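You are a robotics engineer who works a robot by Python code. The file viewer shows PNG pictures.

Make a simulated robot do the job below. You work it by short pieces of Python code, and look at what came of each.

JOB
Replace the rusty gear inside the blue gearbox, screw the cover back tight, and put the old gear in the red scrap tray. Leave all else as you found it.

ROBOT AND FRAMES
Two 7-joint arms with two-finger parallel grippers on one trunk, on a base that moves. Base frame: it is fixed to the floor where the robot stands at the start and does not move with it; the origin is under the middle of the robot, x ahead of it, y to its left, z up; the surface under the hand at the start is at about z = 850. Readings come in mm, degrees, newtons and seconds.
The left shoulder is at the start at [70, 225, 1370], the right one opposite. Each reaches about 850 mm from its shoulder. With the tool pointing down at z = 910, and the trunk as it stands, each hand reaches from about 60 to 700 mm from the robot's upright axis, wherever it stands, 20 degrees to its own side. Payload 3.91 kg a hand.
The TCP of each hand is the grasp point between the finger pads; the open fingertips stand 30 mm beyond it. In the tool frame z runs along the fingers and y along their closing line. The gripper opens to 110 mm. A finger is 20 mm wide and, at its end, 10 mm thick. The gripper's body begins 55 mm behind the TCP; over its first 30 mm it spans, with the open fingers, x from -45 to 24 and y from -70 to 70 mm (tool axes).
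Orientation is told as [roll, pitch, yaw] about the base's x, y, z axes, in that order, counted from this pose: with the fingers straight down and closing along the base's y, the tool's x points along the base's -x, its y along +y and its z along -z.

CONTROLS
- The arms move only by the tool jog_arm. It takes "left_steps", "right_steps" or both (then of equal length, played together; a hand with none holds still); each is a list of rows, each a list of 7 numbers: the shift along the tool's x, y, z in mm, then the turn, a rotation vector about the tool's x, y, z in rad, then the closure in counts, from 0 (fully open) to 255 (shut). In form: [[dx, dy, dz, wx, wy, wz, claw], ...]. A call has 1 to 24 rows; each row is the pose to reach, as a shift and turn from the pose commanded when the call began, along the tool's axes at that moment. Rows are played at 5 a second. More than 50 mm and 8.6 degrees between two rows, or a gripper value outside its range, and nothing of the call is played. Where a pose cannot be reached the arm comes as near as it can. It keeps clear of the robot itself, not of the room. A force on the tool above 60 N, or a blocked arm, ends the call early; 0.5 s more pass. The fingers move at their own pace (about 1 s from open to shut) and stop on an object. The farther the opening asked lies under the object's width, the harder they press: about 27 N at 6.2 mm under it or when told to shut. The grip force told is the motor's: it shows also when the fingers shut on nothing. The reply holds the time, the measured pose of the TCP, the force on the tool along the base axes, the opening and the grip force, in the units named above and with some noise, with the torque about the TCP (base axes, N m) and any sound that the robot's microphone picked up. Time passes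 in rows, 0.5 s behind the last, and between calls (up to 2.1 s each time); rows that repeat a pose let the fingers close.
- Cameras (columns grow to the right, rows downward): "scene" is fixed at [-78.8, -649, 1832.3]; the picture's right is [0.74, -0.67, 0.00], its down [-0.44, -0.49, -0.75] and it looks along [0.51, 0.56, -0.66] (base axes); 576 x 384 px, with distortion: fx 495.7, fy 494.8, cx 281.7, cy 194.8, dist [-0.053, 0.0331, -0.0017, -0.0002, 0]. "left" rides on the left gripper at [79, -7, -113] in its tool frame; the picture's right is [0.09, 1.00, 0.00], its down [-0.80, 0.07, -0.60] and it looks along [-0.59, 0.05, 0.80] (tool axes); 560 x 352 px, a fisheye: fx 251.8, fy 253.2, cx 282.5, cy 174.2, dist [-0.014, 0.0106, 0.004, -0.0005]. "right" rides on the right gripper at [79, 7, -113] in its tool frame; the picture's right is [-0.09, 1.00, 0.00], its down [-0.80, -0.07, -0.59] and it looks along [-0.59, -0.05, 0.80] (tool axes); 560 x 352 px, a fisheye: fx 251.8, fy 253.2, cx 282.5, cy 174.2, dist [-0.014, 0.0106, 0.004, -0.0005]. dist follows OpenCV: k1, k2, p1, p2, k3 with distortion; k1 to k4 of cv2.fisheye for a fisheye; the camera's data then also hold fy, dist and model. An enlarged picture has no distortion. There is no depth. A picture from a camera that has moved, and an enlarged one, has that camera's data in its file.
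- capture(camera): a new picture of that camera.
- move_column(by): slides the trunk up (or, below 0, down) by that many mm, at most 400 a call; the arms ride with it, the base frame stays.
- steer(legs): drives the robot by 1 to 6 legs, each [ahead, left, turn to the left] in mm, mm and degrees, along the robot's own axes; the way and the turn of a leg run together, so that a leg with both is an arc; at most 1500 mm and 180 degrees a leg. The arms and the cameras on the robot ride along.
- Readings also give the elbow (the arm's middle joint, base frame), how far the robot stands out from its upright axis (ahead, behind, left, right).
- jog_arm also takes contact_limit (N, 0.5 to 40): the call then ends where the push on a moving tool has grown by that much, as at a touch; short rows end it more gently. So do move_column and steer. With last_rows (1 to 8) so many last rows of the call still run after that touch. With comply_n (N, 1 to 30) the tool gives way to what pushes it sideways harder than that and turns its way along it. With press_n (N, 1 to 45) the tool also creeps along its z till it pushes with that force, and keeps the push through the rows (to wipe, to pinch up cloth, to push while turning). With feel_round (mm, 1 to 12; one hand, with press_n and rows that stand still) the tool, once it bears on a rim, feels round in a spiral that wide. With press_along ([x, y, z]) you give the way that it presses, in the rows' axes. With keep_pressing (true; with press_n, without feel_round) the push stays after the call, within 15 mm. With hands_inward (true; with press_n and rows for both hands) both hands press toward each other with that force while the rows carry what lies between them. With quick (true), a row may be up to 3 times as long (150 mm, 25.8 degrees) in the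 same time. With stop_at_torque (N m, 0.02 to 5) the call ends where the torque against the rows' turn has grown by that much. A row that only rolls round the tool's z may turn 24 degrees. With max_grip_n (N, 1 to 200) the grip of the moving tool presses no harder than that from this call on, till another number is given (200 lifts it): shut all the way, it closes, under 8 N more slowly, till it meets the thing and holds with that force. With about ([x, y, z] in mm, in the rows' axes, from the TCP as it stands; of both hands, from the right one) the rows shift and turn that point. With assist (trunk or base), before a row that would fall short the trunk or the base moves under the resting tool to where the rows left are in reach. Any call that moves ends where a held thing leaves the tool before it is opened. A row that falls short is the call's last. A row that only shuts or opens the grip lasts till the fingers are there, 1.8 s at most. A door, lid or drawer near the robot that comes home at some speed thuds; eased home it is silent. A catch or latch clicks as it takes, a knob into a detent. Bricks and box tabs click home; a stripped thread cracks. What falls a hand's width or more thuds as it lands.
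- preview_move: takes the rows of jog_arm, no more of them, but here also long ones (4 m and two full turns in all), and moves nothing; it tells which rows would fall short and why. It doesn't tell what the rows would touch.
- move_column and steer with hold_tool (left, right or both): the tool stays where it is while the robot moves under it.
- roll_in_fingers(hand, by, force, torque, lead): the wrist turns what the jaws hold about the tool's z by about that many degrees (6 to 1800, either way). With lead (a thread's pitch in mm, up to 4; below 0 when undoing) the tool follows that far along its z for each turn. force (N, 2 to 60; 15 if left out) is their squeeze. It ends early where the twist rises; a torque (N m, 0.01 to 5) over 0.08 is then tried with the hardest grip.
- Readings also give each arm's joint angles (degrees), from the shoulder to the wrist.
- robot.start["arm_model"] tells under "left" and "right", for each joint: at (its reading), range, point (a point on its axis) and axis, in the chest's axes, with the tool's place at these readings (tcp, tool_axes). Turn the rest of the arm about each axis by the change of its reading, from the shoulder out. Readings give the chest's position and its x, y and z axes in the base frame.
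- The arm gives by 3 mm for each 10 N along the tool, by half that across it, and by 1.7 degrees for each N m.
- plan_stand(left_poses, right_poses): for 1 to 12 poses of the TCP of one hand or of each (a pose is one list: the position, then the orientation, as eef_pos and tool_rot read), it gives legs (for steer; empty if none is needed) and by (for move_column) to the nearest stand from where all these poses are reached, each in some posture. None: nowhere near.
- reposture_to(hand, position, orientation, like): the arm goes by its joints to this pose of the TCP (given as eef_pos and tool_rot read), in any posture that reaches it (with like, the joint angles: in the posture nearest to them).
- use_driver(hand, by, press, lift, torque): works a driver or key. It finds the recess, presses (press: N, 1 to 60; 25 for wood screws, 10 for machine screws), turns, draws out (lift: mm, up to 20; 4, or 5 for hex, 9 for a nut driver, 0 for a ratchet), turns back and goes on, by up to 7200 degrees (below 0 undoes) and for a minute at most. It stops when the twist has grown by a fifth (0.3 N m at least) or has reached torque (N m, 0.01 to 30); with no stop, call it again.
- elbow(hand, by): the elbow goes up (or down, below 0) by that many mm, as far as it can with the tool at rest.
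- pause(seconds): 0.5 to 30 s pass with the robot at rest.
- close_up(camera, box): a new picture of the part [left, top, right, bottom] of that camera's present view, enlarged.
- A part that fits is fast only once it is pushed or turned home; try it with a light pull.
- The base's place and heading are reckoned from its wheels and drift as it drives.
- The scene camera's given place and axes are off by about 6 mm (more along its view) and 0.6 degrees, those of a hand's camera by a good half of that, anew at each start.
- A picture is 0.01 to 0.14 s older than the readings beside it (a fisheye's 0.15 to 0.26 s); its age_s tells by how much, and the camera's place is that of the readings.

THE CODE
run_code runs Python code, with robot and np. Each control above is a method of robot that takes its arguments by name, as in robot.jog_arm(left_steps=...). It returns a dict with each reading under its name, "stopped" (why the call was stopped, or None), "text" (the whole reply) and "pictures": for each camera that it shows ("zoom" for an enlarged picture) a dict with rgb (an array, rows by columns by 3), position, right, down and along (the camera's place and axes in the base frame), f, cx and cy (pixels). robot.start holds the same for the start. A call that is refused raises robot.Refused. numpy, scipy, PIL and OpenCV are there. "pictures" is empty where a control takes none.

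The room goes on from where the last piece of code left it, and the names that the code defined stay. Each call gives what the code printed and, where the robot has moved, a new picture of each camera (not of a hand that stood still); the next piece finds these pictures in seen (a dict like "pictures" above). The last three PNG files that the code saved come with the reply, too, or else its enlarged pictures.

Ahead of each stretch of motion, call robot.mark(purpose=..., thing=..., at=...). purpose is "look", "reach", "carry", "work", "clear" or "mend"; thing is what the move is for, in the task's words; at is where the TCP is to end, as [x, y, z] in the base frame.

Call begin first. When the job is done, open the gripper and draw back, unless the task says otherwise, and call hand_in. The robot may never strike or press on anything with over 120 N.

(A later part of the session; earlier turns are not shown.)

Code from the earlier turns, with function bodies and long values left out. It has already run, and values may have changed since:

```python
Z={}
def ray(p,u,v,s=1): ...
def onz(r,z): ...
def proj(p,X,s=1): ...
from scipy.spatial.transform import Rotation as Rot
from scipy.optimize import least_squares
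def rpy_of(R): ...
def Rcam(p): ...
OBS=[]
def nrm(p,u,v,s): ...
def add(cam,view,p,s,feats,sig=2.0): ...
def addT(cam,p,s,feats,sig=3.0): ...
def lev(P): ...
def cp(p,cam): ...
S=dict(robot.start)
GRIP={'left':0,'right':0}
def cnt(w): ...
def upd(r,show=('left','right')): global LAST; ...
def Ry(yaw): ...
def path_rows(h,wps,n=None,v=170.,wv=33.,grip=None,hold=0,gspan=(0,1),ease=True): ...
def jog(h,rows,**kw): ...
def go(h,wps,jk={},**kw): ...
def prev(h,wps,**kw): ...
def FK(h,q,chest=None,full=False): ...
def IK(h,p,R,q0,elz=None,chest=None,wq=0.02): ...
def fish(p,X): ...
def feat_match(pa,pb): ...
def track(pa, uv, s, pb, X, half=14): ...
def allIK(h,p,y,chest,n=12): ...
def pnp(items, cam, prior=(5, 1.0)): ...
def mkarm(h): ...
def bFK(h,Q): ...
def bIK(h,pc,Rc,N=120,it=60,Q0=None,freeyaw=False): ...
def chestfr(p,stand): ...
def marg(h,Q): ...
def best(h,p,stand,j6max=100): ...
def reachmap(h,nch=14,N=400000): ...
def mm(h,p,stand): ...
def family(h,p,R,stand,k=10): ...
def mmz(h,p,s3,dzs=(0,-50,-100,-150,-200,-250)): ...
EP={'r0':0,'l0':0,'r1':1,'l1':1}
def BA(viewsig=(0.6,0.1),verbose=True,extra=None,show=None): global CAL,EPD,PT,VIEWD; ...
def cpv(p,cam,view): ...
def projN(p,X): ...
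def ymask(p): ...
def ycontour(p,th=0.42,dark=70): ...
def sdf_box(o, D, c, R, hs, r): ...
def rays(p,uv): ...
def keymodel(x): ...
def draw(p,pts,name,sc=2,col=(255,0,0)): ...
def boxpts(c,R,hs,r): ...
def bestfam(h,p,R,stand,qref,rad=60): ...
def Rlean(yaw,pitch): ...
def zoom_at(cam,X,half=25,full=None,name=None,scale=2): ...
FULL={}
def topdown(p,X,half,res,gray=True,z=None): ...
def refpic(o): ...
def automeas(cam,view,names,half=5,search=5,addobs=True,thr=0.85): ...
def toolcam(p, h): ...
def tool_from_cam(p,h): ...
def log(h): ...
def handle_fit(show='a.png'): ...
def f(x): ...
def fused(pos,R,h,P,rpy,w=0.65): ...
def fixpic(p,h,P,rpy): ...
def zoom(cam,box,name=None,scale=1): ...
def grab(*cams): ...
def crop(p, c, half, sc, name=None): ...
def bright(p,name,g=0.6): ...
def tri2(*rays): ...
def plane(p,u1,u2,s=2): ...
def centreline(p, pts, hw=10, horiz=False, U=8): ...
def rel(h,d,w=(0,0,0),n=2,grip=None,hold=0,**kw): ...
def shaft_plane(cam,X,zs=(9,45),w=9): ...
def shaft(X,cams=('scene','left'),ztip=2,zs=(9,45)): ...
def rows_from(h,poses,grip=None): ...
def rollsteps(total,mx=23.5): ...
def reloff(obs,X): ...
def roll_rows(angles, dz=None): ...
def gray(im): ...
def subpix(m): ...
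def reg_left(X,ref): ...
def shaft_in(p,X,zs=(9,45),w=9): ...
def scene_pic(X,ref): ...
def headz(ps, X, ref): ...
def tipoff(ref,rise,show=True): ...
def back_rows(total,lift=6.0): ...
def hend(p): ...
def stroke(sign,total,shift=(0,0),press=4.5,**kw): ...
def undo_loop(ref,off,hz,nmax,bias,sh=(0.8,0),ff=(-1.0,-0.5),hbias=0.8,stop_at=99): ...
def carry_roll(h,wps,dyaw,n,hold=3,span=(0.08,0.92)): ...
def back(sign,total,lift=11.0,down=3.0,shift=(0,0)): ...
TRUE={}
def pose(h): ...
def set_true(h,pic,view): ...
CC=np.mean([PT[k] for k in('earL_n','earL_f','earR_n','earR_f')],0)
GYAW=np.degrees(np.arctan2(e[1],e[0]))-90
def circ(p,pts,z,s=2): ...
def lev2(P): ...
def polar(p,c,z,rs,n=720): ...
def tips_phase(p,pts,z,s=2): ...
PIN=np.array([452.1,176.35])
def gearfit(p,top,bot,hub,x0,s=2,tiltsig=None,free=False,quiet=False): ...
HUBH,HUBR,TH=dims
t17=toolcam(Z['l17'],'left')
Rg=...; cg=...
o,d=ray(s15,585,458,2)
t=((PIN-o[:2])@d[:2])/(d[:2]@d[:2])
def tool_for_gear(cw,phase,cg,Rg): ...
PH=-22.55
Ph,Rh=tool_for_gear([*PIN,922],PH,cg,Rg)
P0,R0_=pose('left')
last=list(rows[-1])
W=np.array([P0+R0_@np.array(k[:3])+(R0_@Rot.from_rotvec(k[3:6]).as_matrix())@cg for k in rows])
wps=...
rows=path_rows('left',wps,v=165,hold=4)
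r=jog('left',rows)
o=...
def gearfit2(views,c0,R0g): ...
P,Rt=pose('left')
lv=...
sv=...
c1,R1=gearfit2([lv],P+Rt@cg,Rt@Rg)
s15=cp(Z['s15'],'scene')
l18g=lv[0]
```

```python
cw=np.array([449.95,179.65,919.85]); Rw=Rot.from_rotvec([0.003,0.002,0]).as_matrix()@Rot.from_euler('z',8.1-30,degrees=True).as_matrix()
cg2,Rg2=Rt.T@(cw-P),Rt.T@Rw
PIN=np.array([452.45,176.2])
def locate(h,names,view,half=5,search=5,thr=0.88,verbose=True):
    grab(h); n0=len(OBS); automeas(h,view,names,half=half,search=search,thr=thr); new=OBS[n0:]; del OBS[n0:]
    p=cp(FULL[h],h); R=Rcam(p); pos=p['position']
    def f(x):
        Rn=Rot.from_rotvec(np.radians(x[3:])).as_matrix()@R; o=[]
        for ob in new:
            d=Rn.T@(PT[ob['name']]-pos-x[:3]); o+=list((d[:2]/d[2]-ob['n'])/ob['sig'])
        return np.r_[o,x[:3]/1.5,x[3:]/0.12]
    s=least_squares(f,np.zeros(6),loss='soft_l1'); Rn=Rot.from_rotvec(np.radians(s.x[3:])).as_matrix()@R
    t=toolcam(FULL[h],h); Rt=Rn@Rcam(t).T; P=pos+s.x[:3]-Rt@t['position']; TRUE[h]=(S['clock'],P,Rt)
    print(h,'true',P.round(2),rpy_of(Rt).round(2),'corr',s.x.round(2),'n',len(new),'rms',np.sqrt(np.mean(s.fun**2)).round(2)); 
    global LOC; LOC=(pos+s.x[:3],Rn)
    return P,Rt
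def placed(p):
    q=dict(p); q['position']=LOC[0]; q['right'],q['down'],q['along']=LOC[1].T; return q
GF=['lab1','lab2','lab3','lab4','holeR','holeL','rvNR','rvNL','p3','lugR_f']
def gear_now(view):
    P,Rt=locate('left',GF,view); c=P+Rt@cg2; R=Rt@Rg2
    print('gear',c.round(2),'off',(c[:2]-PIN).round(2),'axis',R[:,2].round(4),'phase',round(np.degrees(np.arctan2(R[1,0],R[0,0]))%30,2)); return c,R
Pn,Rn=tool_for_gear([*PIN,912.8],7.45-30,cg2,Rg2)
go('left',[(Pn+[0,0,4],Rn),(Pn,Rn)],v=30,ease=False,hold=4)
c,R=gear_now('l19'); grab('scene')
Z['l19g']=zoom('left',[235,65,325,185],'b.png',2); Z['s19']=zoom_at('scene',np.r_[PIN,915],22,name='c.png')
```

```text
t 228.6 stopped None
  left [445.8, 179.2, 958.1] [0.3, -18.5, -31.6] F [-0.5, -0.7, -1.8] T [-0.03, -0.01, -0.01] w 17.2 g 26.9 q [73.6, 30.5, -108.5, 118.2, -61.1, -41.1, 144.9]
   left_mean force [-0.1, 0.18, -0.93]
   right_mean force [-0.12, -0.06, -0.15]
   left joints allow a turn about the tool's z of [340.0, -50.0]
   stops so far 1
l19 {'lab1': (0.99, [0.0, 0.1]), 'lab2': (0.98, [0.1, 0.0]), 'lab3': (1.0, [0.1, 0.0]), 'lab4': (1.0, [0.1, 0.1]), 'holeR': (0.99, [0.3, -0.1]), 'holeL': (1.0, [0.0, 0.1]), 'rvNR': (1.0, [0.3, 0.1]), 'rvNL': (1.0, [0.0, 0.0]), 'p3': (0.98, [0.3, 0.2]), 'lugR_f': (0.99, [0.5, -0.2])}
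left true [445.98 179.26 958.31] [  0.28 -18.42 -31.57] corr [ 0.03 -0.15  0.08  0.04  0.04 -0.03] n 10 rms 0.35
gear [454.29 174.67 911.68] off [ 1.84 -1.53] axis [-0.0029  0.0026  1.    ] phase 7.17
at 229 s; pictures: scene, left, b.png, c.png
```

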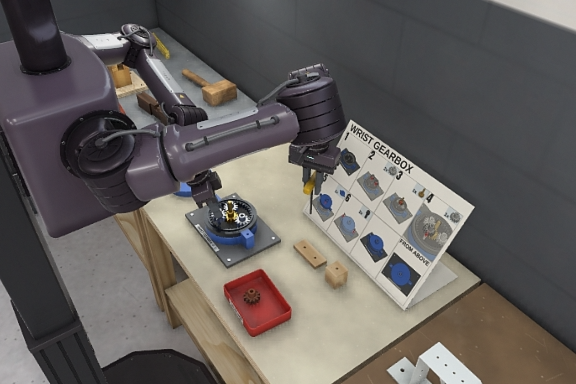

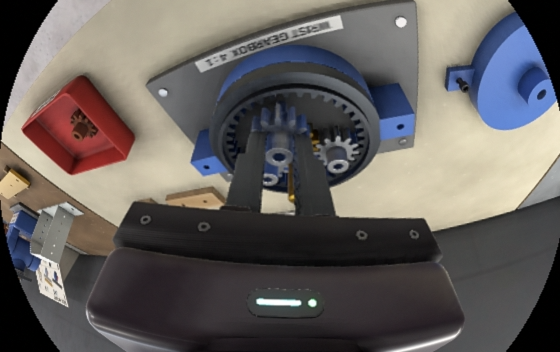

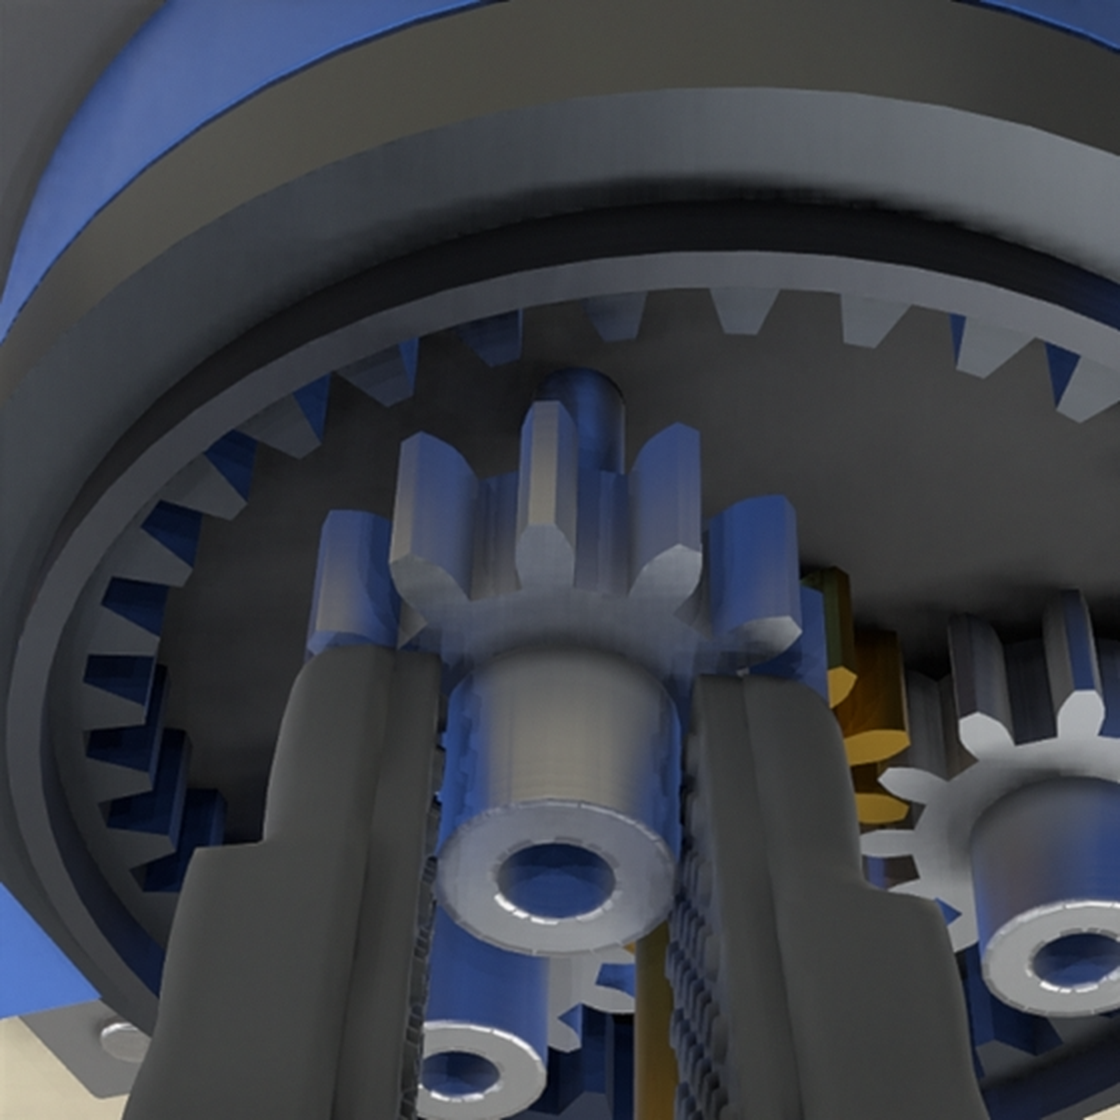

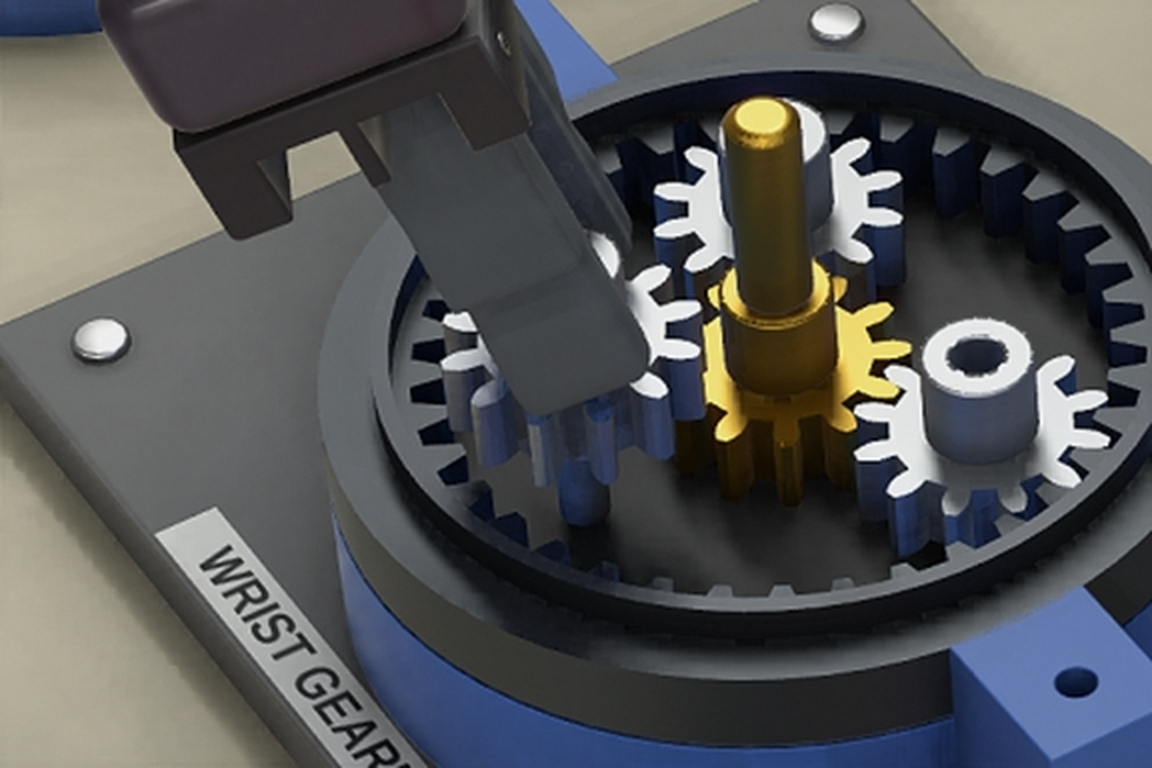

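```python
o=c[:2]-PIN
rel('left',[-0.6*o[0],-0.6*o[1],0.3],w=(0,0,0.2),n=2,hold=4)
c,R=gear_now('l20')
```

```text
t 229.9 stopped None
  left [443.6, 180.2, 960.6] [0.3, -18.5, -31.6] F [-0.1, -0.7, -0.7] T [-0.01, 0.02, -0.01] w 17.2 g 26.9 q [73.6, 30.6, -108.4, 118.6, -61.4, -41.3, 145.3]
   left_mean force [0.01, 0.31, -1.02]
   right_mean force [0.17, 0.12, -0.39]
   left joints allow a turn about the tool's z of [340.0, -30.0]
   stops so far 1
l20 {'lab1': (0.99, [-0.2, -0.7]), 'lab2': (0.98, [-0.1, -0.5]), 'lab3': (1.0, [0.0, -0.5]), 'lab4': (0.99, [0.0, -0.7]), 'holeR': (0.99, [0.4, -1.0]), 'holeL': (1.0, [0.2, -0.3]), 'rvNR': (1.0, [0.1, -0.7]), 'rvNL': (1.0, [-0.1, -0.3]), 'p3': (0.98, [0.7, -0.4]), 'lugR_f': (0.99, [0.6, -1.1])}
left true [444.01 179.96 959.5 ] [  0.29 -18.46 -31.56] corr [ 0.35  0.4  -0.4   0.03  0.04 -0.04] n 10 rms 0.38
gear [452.35 175.37 912.87] off [-0.1  -0.83] axis [-0.0035  0.0028  1.    ] phase 7.18
at 230 s; pictures: scene, 495_zoom.png, 496_zoom.png, 497_zoom.png
```

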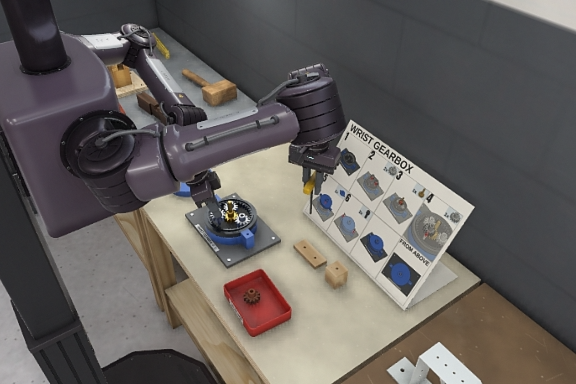

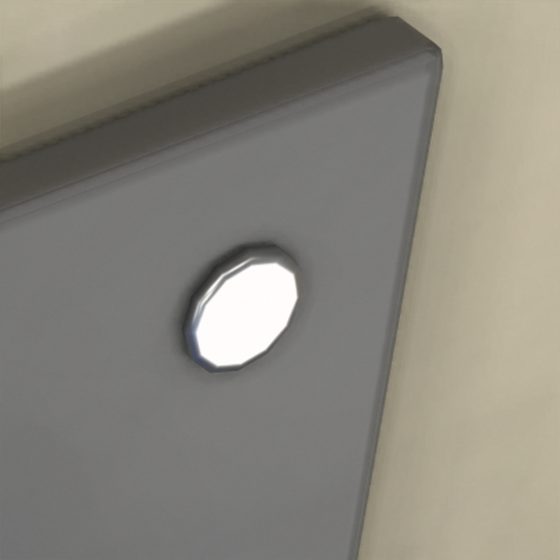

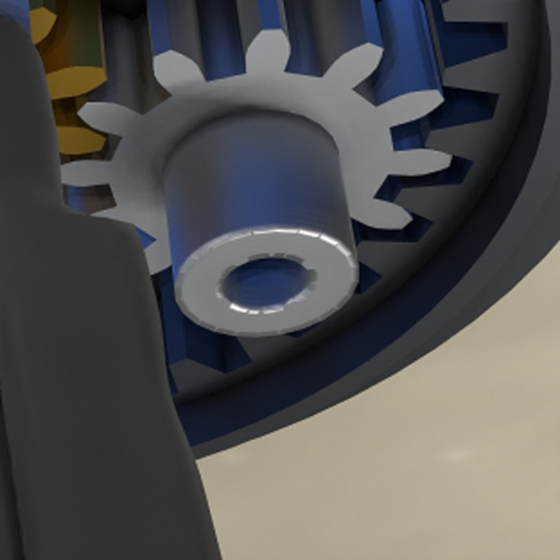

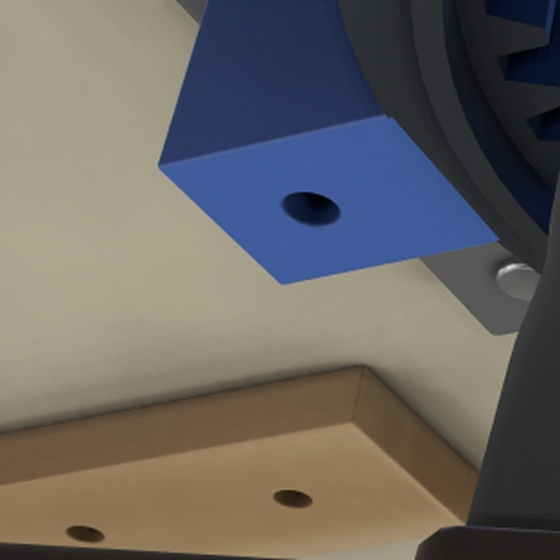

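```python
def down_rows(h,zs,xy=(0,0),yaw=None,grip=None):
    P,Rt=pose(h); g=GRIP[h] if grip is None else grip
    return [[*map(float,Rt.T@np.array([xy[0],xy[1],-z])),*map(float,Rt.T@np.array([0,0,0 if yaw is None else np.radians(yaw[i])])),g] for i,z in enumerate(zs)]
r=jog('left',down_rows('left',[0.5,2,4,6,8,8,8,8],xy=(0.1,0.6)),contact_limit=5)
c,R=gear_now('l21'); Z['l21g']=zoom('left',[235,65,325,185],'b.png',2); grab('scene'); zoom_at('scene',np.r_[PIN,915],22,name='c.png')
```

```text
t 231.4 stopped stopped in row 5 (left hand): the force on the tool changed by as much as was asked; the commanded pose now lies on the row's line, as far along as the tool got
  left [443.2, 180.3, 956.2] [0.3, -18.2, -31.2] F [-0.4, -0.1, -0.6] T [0.02, 0.03, -0.01] w 17.2 g 27.0 q [73.5, 30.2, -109.3, 118.0, -60.6, -41.5, 145.5]
   left joints allow a turn about the tool's z of [340.0, -50.0]
   stops so far 1
   stopped in row 5 (left hand) the force on the tool changed by as much as was asked; the commanded pose now lies on the row's line, as far along as the tool got
l21 {'lab1': (0.99, [0.0, 0.3]), 'lab2': (0.98, [0.1, 0.2]), 'lab3': (0.99, [0.2, 0.2]), 'lab4': (1.0, [0.1, 0.3]), 'holeR': (0.99, [0.0, 0.4]), 'holeL': (1.0, [0.1, 0.1]), 'rvNR': (1.0, [0.2, 0.5]), 'rvNL': (1.0, [0.1, 0.2]), 'p3': (0.98, [0.3, 0.3]), 'lugR_f': (0.99, [0.1, 0.4])}
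left true [443.12 180.02 956.1 ] [  0.27 -18.2  -31.13] corr [-0.13 -0.11  0.1  -0.03  0.02 -0.01] n 10 rms 0.31
gear [451.31 175.59 909.43] off [-1.14 -0.61] axis [0.0005 0.0006 1.    ] phase 7.61
at 231 s; pictures: scene, left, b.png, c.png
```

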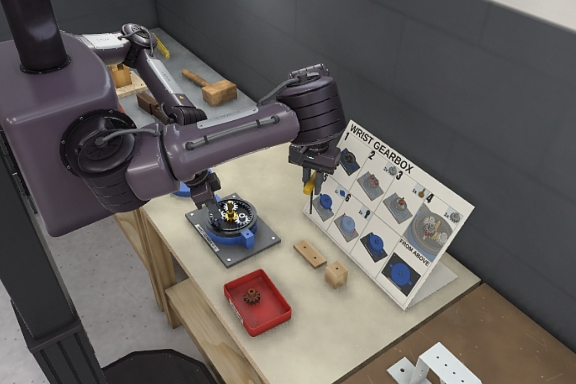

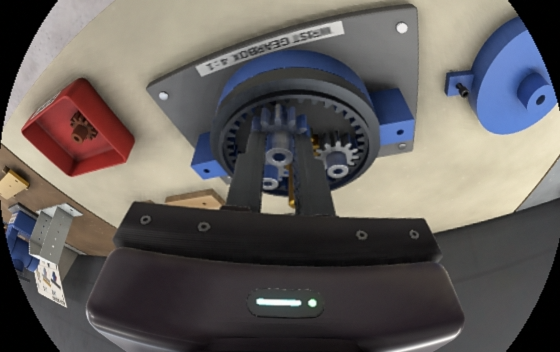

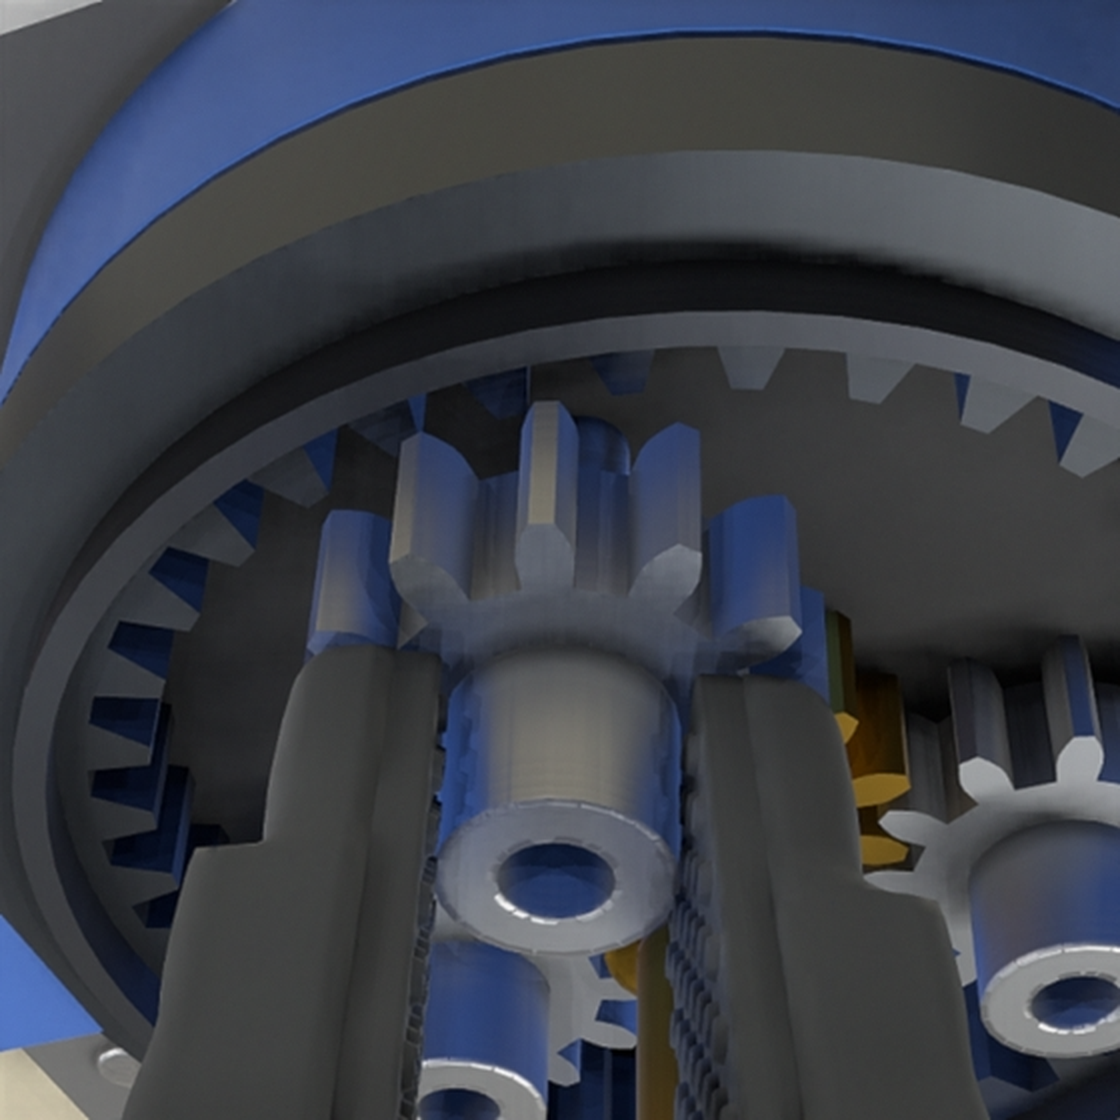

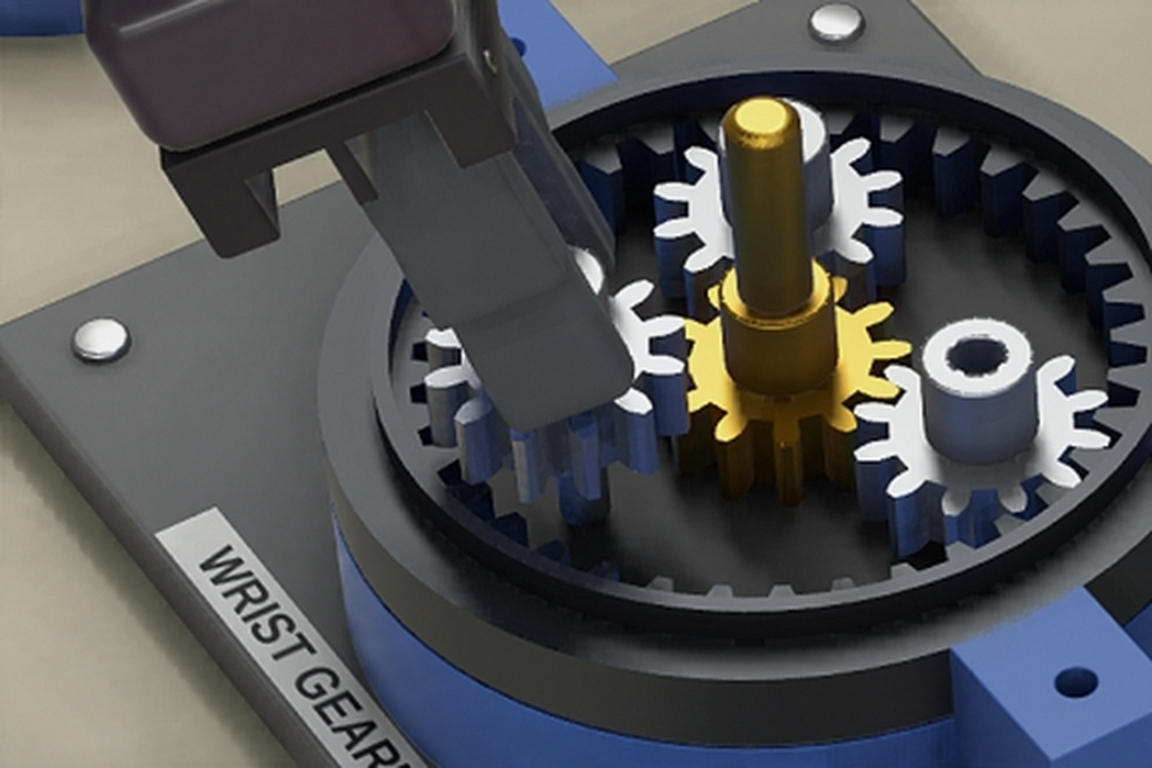

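```python
P,Rt=pose('left'); dn=[float(x) for x in Rt.T@np.array([0,0,-1.])]
rows=[down_rows('left',[0],xy=(1.1*k,0.65*k))[0] for k in (0.5,1,1,1,1,1)]
r=jog('left',rows,press_n=2.5,press_along=dn)
c,R=gear_now('l22'); Z['l22g']=zoom('left',[235,65,325,185],'b.png',2); grab('scene'); zoom_at('scene',np.r_[PIN,915],22,name='c.png')
```

```text
t 232.8 stopped None
  left [443.4, 180.6, 956.2] [0.2, -18.3, -31.2] F [-0.7, -0.5, 3.4] T [-0.02, 0.05, -0.01] w 17.2 g 26.7 q [73.5, 30.4, -109.3, 118.0, -60.2, -41.5, 145.1]
   left_mean force [-0.46, -0.79, 2.54]
   right_mean force [-0.06, 0.07, -0.34]
   left joints allow a turn about the tool's z of [340.0, -50.0]
   stops so far 1
l22 {'lab1': (0.99, [-0.3, 0.5]), 'lab2': (0.98, [-0.1, 0.4]), 'lab3': (1.0, [0.0, 0.3]), 'lab4': (0.99, [-0.2, 0.5]), 'holeR': (0.99, [-0.3, 0.5]), 'holeL': (1.0, [-0.2, 0.3]), 'rvNR': (1.0, [-0.2, 0.7]), 'rvNL': (1.0, [-0.1, 0.4]), 'p3': (0.98, [-0.1, 0.4]), 'lugR_f': (0.99, [-0.2, 0.4])}
left true [443.61 180.14 956.06] [  0.19 -18.29 -31.09] corr [ 0.14 -0.36  0.11 -0.02  0.02  0.03] n 10 rms 0.28
gear [451.83 175.62 909.41] off [-0.62 -0.58] axis [-0.0002  0.0027  1.    ] phase 7.62
at 233 s; pictures: scene, b.png, c.png
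```

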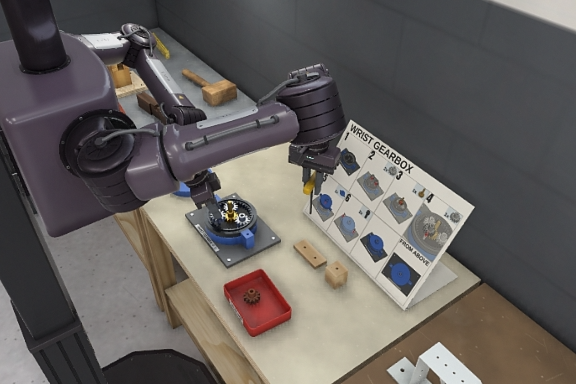

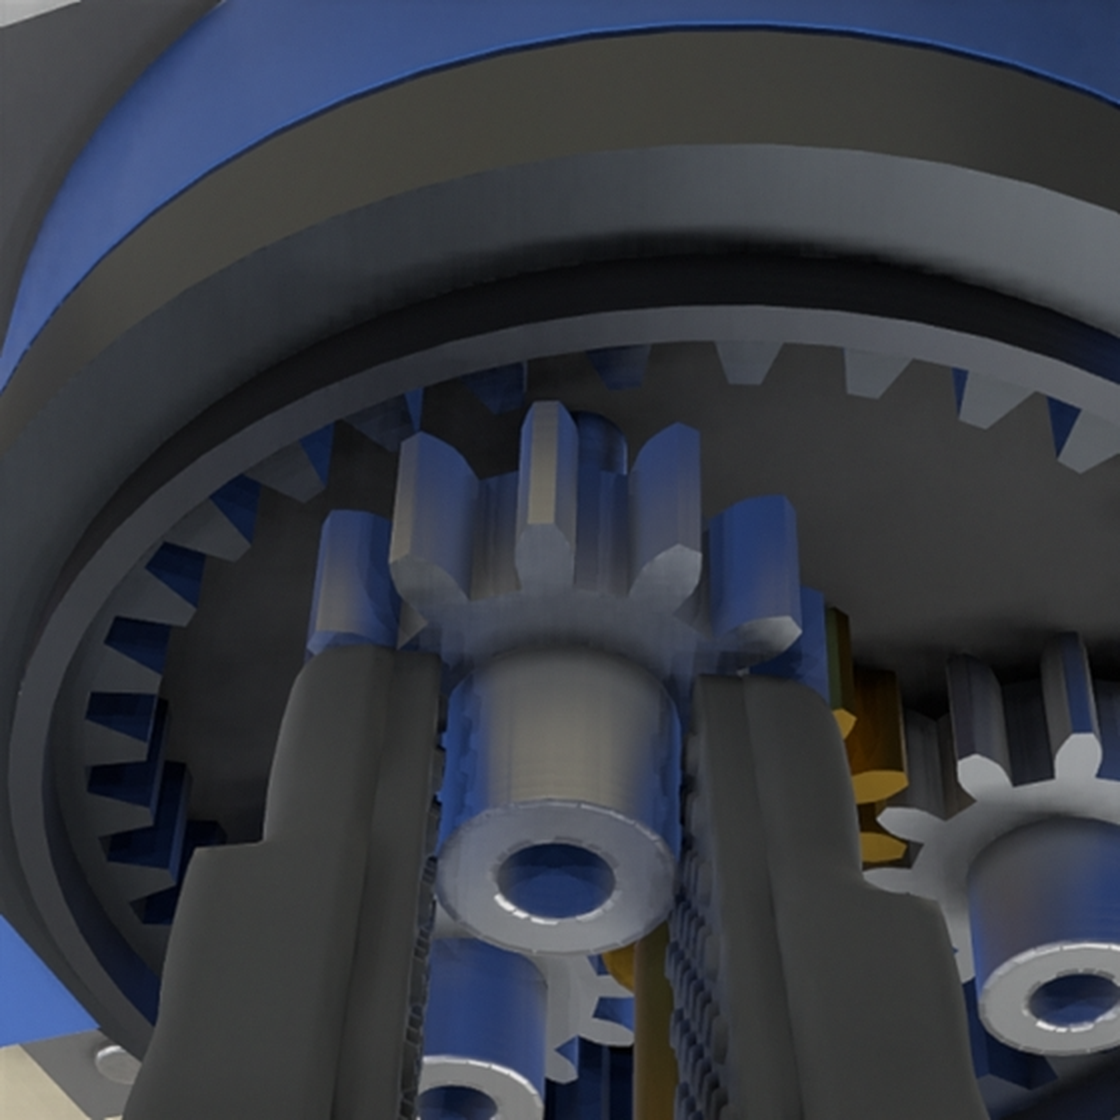

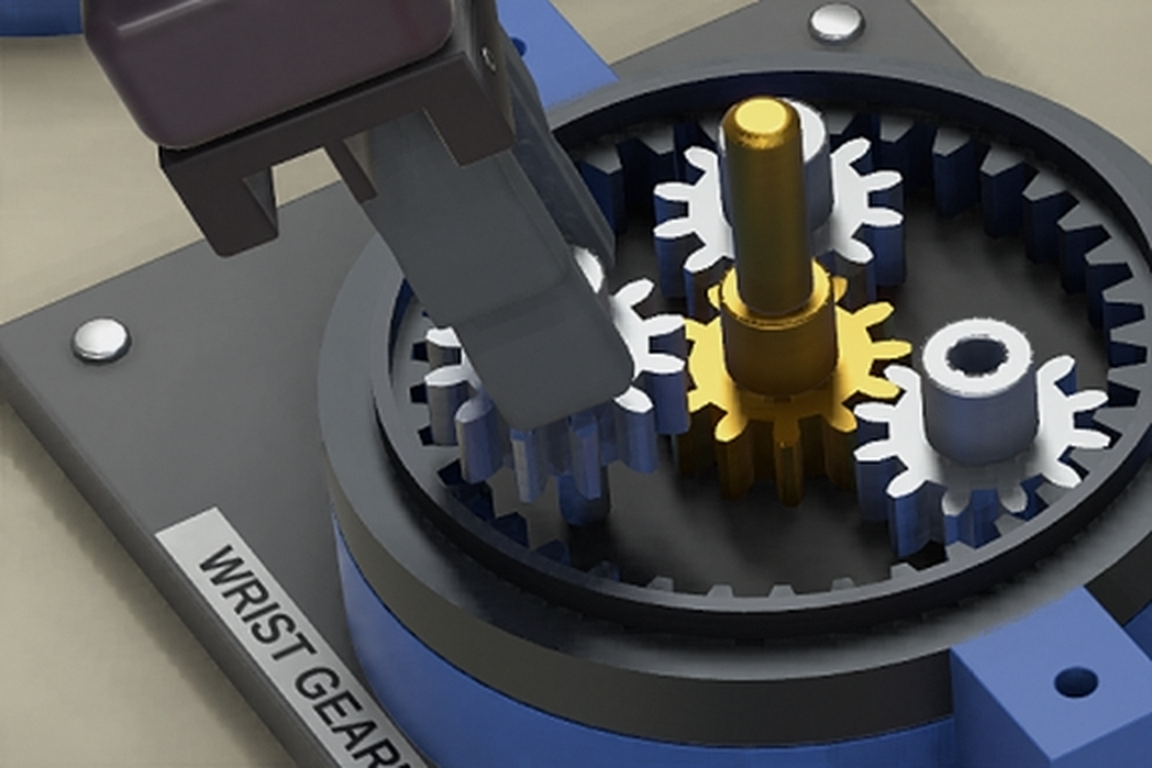

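```python
def scene_gear(name=None):
    grab('scene'); p=cp(zoom_at('scene',np.r_[PIN,915],22,name=name),'scene'); return p
s22=scene_gear(); P,Rt=pose('left')
camp=toolcam(Z['l22g'],'left')['position']; u=(cg2-camp)/np.linalg.norm(cg2-camp)
for k in (0,1,2,2.5,3):
    c_=P+Rt@(cg2-k*u); print(k,c_.round(2),proj(s22,c_+[0,0,13],2).round(1),'seen (555,349)')
print('pin top in scene',proj(cp(Z['s15'],'scene'),np.r_[PIN,910.6],2),'seen (575,353)')
l22=placed(Z['l22g']); print('pin foot in left',proj(l22,np.r_[PIN,888.5],2),'edge',proj(l22,np.r_[PIN+4*np.array([0.52,0.86]),888.5],2),'seen edge 627.5')
```

```text
0 [451.83 175.62 909.41] [566.2 355.7] seen (555,349)
1 [451.22 175.94 910.13] [561.4 353. ] seen (555,349)
2 [450.61 176.26 910.85] [556.5 350.3] seen (555,349)
2.5 [450.3  176.43 911.21] [554.1 349. ] seen (555,349)
3 [450.   176.59 911.57] [551.7 347.6] seen (555,349)
pin top in scene [573.12806845 354.74669289] seen (575,353)
pin foot in left [583.35935769 442.28007196] edge [629.8631573  446.09053731] seen edge 627.5
at 233 s; pictures: 532_zoom.png
```

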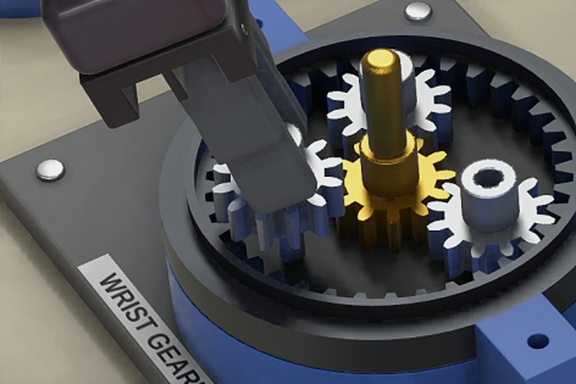

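```python
cg2=cg2-2.35*u; PIN=np.array([452.6,175.95])
c=P+Rt@cg2; o=c[:2]-PIN; print(o)
rows=[down_rows('left',[-1.2],xy=(-o[0]*k,-o[1]*k))[0] for k in (0.2,0.8,0.8,0.8,0.8,0.8)]
jog('left',rows)
c,R=gear_now('l23'); s23=scene_gear('c.png'); print(proj(s23,c+[0,0,13],2).round(1))
```

```text
[-2.20621614  0.42710968]
t 234.1 stopped None
  left [445.8, 180.2, 957.6] [0.3, -18.3, -31.2] F [-0.4, -0.7, -0.9] T [0.01, 0.02, 0.0] w 17.2 g 26.8 q [73.6, 30.3, -109.1, 117.7, -60.4, -41.2, 145.0]
   left_mean force [0.07, -0.21, -1.01]
   right_mean force [-0.05, -0.06, -0.45]
   left joints allow a turn about the tool's z of [340.0, -50.0]
   stops so far 1
l23 {'lab1': (0.99, [-0.5, -0.6]), 'lab2': (0.98, [-0.3, -0.2]), 'lab3': (1.0, [-0.1, -0.2]), 'lab4': (1.0, [-0.4, -0.6]), 'holeR': (0.99, [0.1, -1.0]), 'holeL': (1.0, [0.3, -0.1]), 'rvNR': (1.0, [-0.3, -0.6]), 'rvNL': (1.0, [-0.1, 0.1]), 'p3': (0.98, [0.6, -0.4]), 'lugR_f': (0.99, [0.3, -1.2])}
left true [446.33 180.11 956.4 ] [  0.28 -18.26 -31.09] corr [ 0.62  0.18 -0.71 -0.01  0.03  0.02] n 10 rms 0.33
gear [453.14 176.42 911.45] off [0.54 0.47] axis [-0.0005  0.0011  1.    ] phase 7.65
[568.9 339.4]
at 234 s; pictures: scene, c.png
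```

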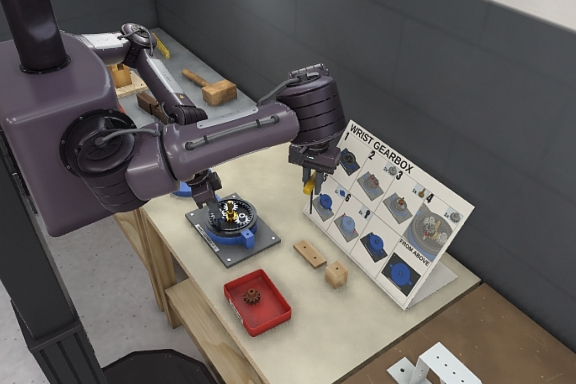

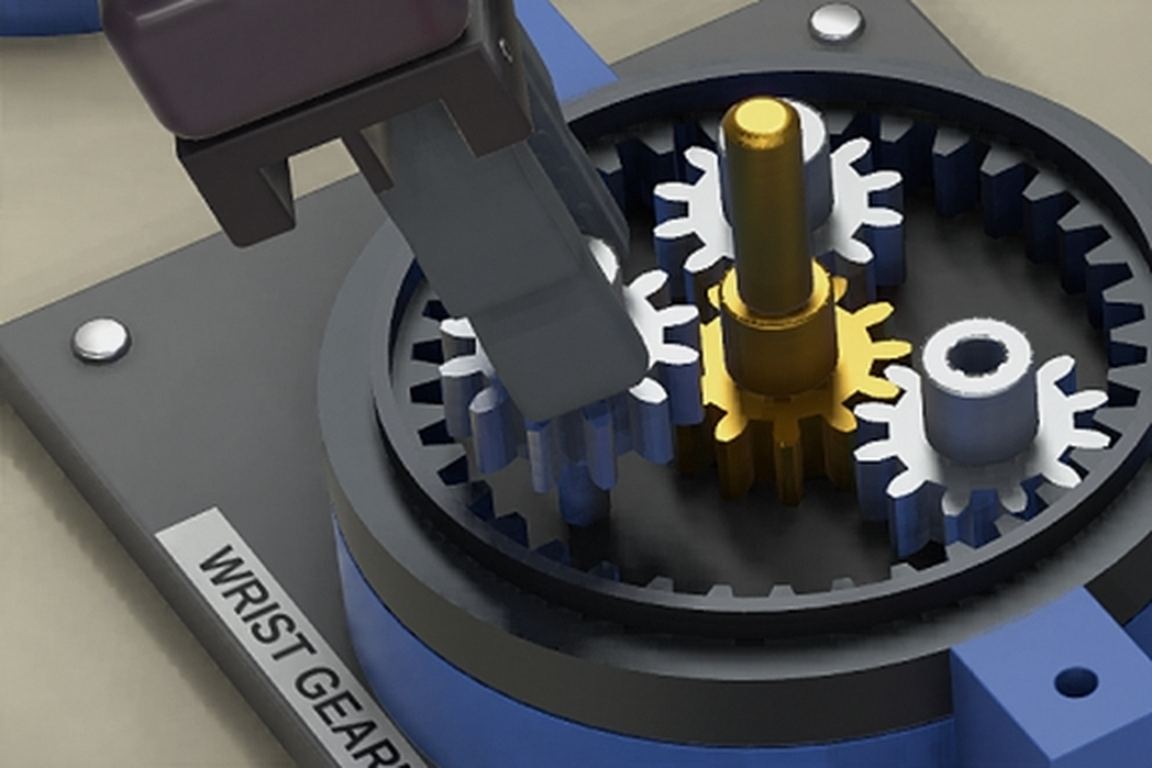

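```python
r=jog('left',down_rows('left',[1,3,5,7,9,11,14,17,20,23,25],xy=(-0.2,-0.35)),contact_limit=6)
c,R=gear_now('l24'); s24=scene_gear('c.png'); Z['l24g']=zoom('left',[235,65,325,185],'b.png',2)
```

```text
t 237.1 stopped stopped in row 11 (left hand): the force on the tool changed by as much as was asked; the commanded pose now lies on the row's line, as far along as the tool got
  left [445.6, 180.0, 934.4] [0.3, -18.3, -31.2] F [0.7, 0.4, -1.1] T [-0.01, -0.04, -0.01] w 17.2 g 27.0 q [71.0, 30.1, -110.7, 114.9, -55.8, -42.9, 140.7]
   left joints allow a turn about the tool's z of [340.0, -230.0]
   stops so far 1
   stopped in row 11 (left hand) the force on the tool changed by as much as was asked; the commanded pose now lies on the row's line, as far along as the tool got
l24 {'lab1': (0.99, [-0.1, -0.6]), 'lab2': (0.98, [0.1, -0.2]), 'lab3': (1.0, [0.2, -0.3]), 'lab4': (1.0, [0.0, -0.6]), 'holeR': (0.99, [0.5, -1.2]), 'holeL': (1.0, [0.7, -0.2]), 'rvNR': (0.99, [0.0, -0.6]), 'rvNL': (1.0, [0.2, 0.0]), 'p3': (0.96, [1.0, -0.4]), 'lugR_f': (0.97, [0.7, -1.3])}
left true [445.65 179.95 934.09] [  0.3 -18.3 -31.1] corr [ 0.29  0.19 -0.53  0.    0.05  0.03] n 10 rms 0.31
gear [452.49 176.26 889.14] off [-0.11  0.31] axis [-0.0013  0.0011  1.    ] phase 7.64
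at 237 s; pictures: scene, left, c.png, b.png
```

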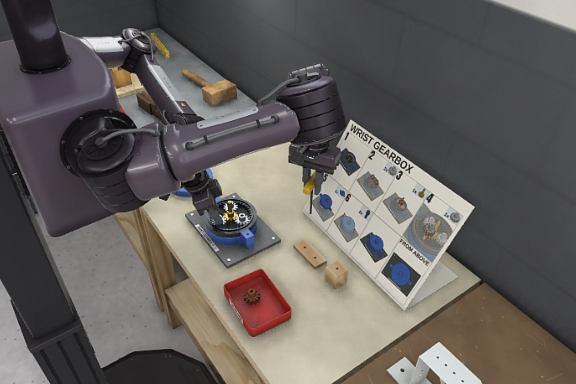

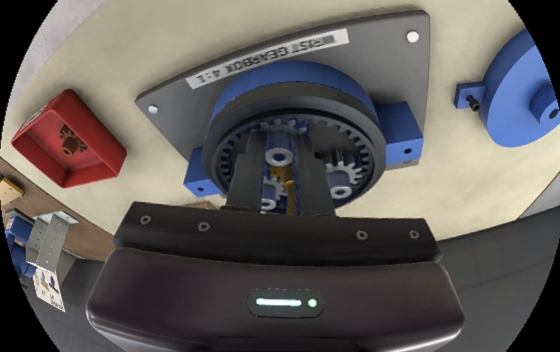

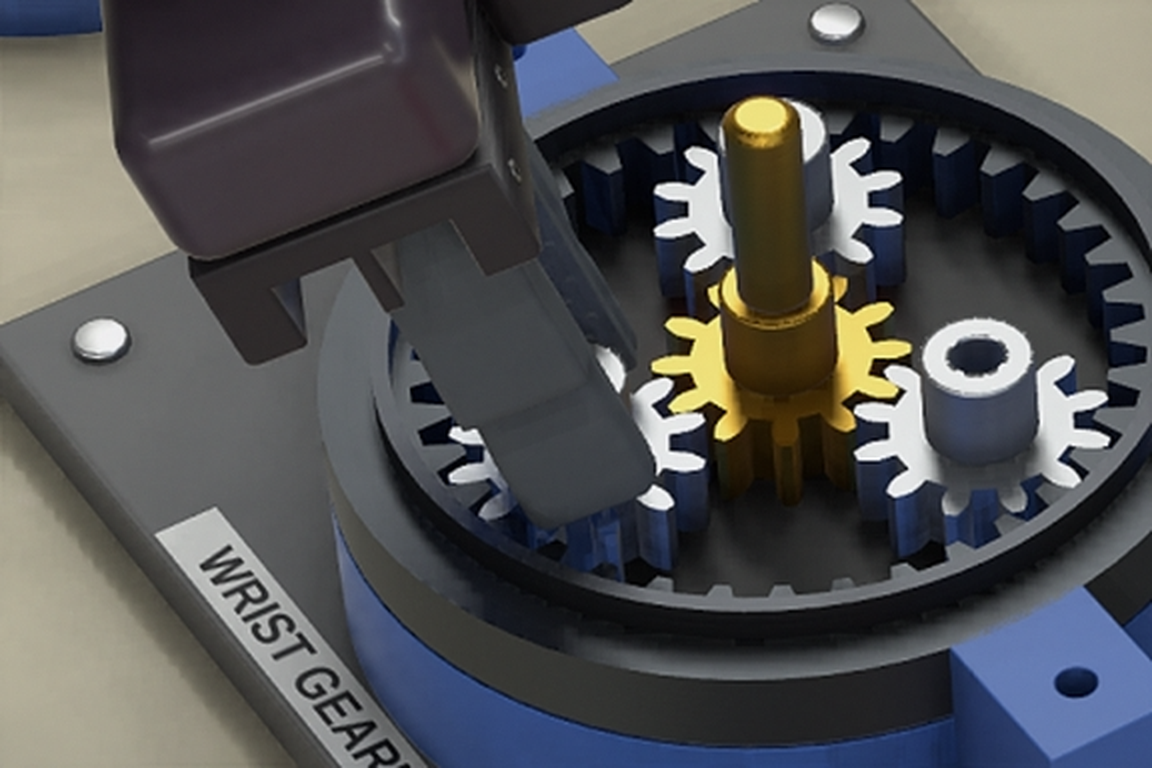

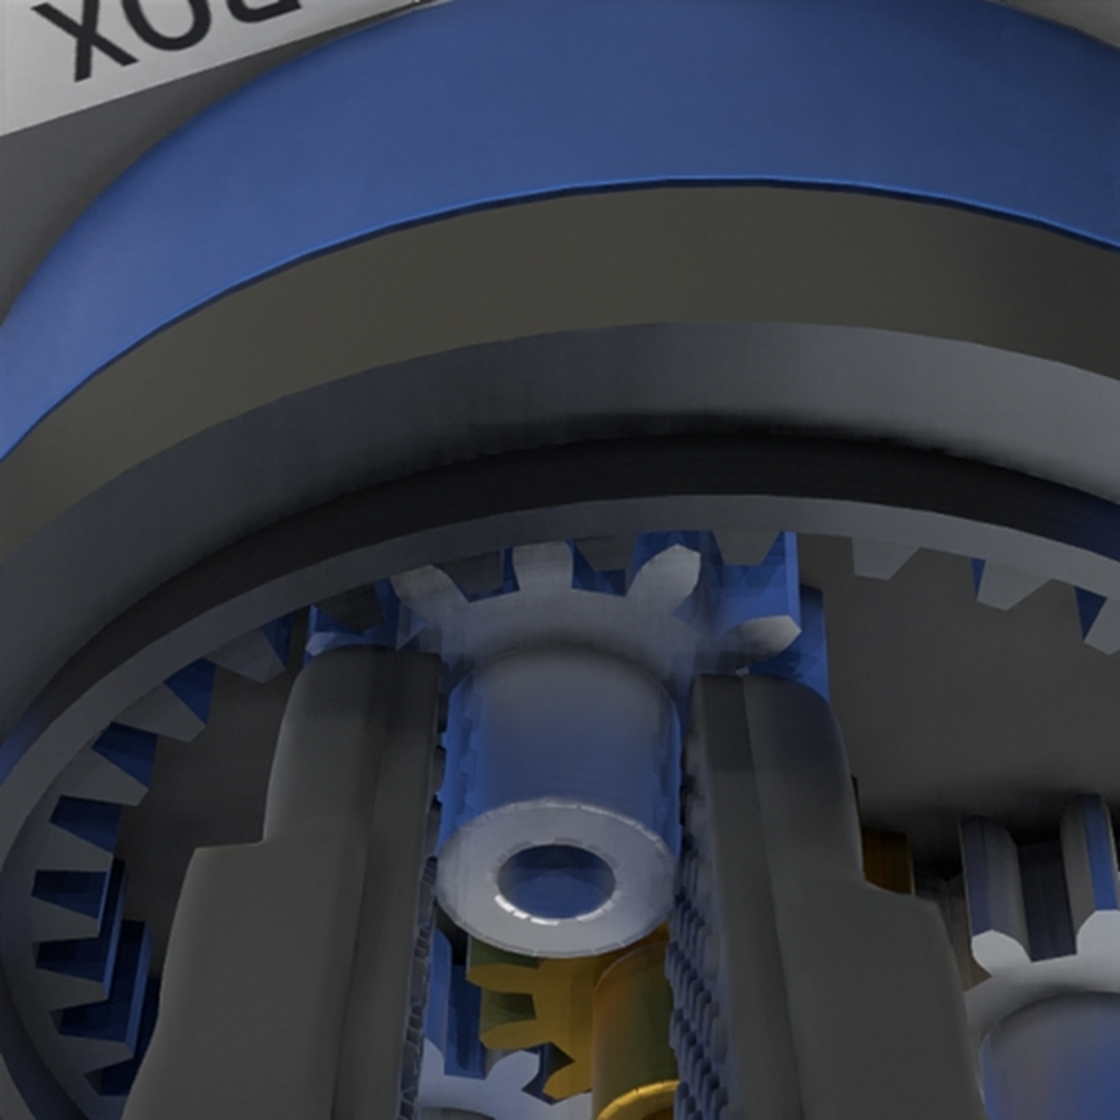

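```python
robot.mark(purpose='clear',thing='new gear',at=[446,182,1000])
jog('left',[[0,0,0,0,0,0,cnt(23)]])
P,Rt=pose('left'); tg=np.array([520.2,424.3,904.8])
wps=[(P+[0,0,24],Rt),(P+[-2,6,58],Rlean(-34,-16)),((470,280,1008),Rlean(-62,-8)),(tg+[-6,-18,62],Rlean(-92,-0.5)),(tg+[0,0,26],GYAW-90),(tg,GYAW-90)]
rows=path_rows('left',wps,v=165,wv=36,grip=cnt(54),gspan=(0.3,0.7),hold=4)
r=robot.preview_move(left_steps=rows); print(len(rows),r['text'])
if 'every row' in r['text'] and len(rows)<=24:
    robot.mark(purpose='reach',thing='gearbox cover',at=tg.round(0).tolist())
    jog('left',rows); grab('left','right','scene')
    Z['l25']=zoom('left',[190,0,380,200],'a.png',2); Z['s25']=zoom_at('scene',CC+[0,0,0],24,name='b.png'); Z['r25']=zoom('right',[390,5,490,115],'c.png',2)
```

```text
t 237.9 stopped None
  left [445.5, 180.1, 935.3] [0.4, -18.3, -31.1] F [0.7, 1.8, 1.1] T [0.05, -0.03, 0.02] w 22.6 g 0.1 q [71.0, 30.2, -110.7, 114.8, -55.8, -42.8, 140.5]
   left_mean force [0.44, 1.23, 0.4]
   right_mean force [-0.24, 0.15, -0.32]
   left joints allow a turn about the tool's z of [340.0, -230.0]
   stops so far 1
19 every row is in reach
t 241.8 stopped None
  left [521.7, 426.5, 902.9] [-0.1, -0.1, -97.8] F [0.1, 0.2, -0.5] T [0.0, -0.05, -0.02] w 54.0 g 0.0 q [77.7, 58.1, -116.3, 99.5, -54.4, -12.3, 37.9]
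   left_mean force [0.1, -0.05, 0.13]
   right_mean force [-0.26, -0.13, -0.44]
   left joints allow a turn about the tool's z of [220.0, -140.0]
   stops so far 1
at 242 s; pictures: scene, left, a.png, b.png, c.png
```

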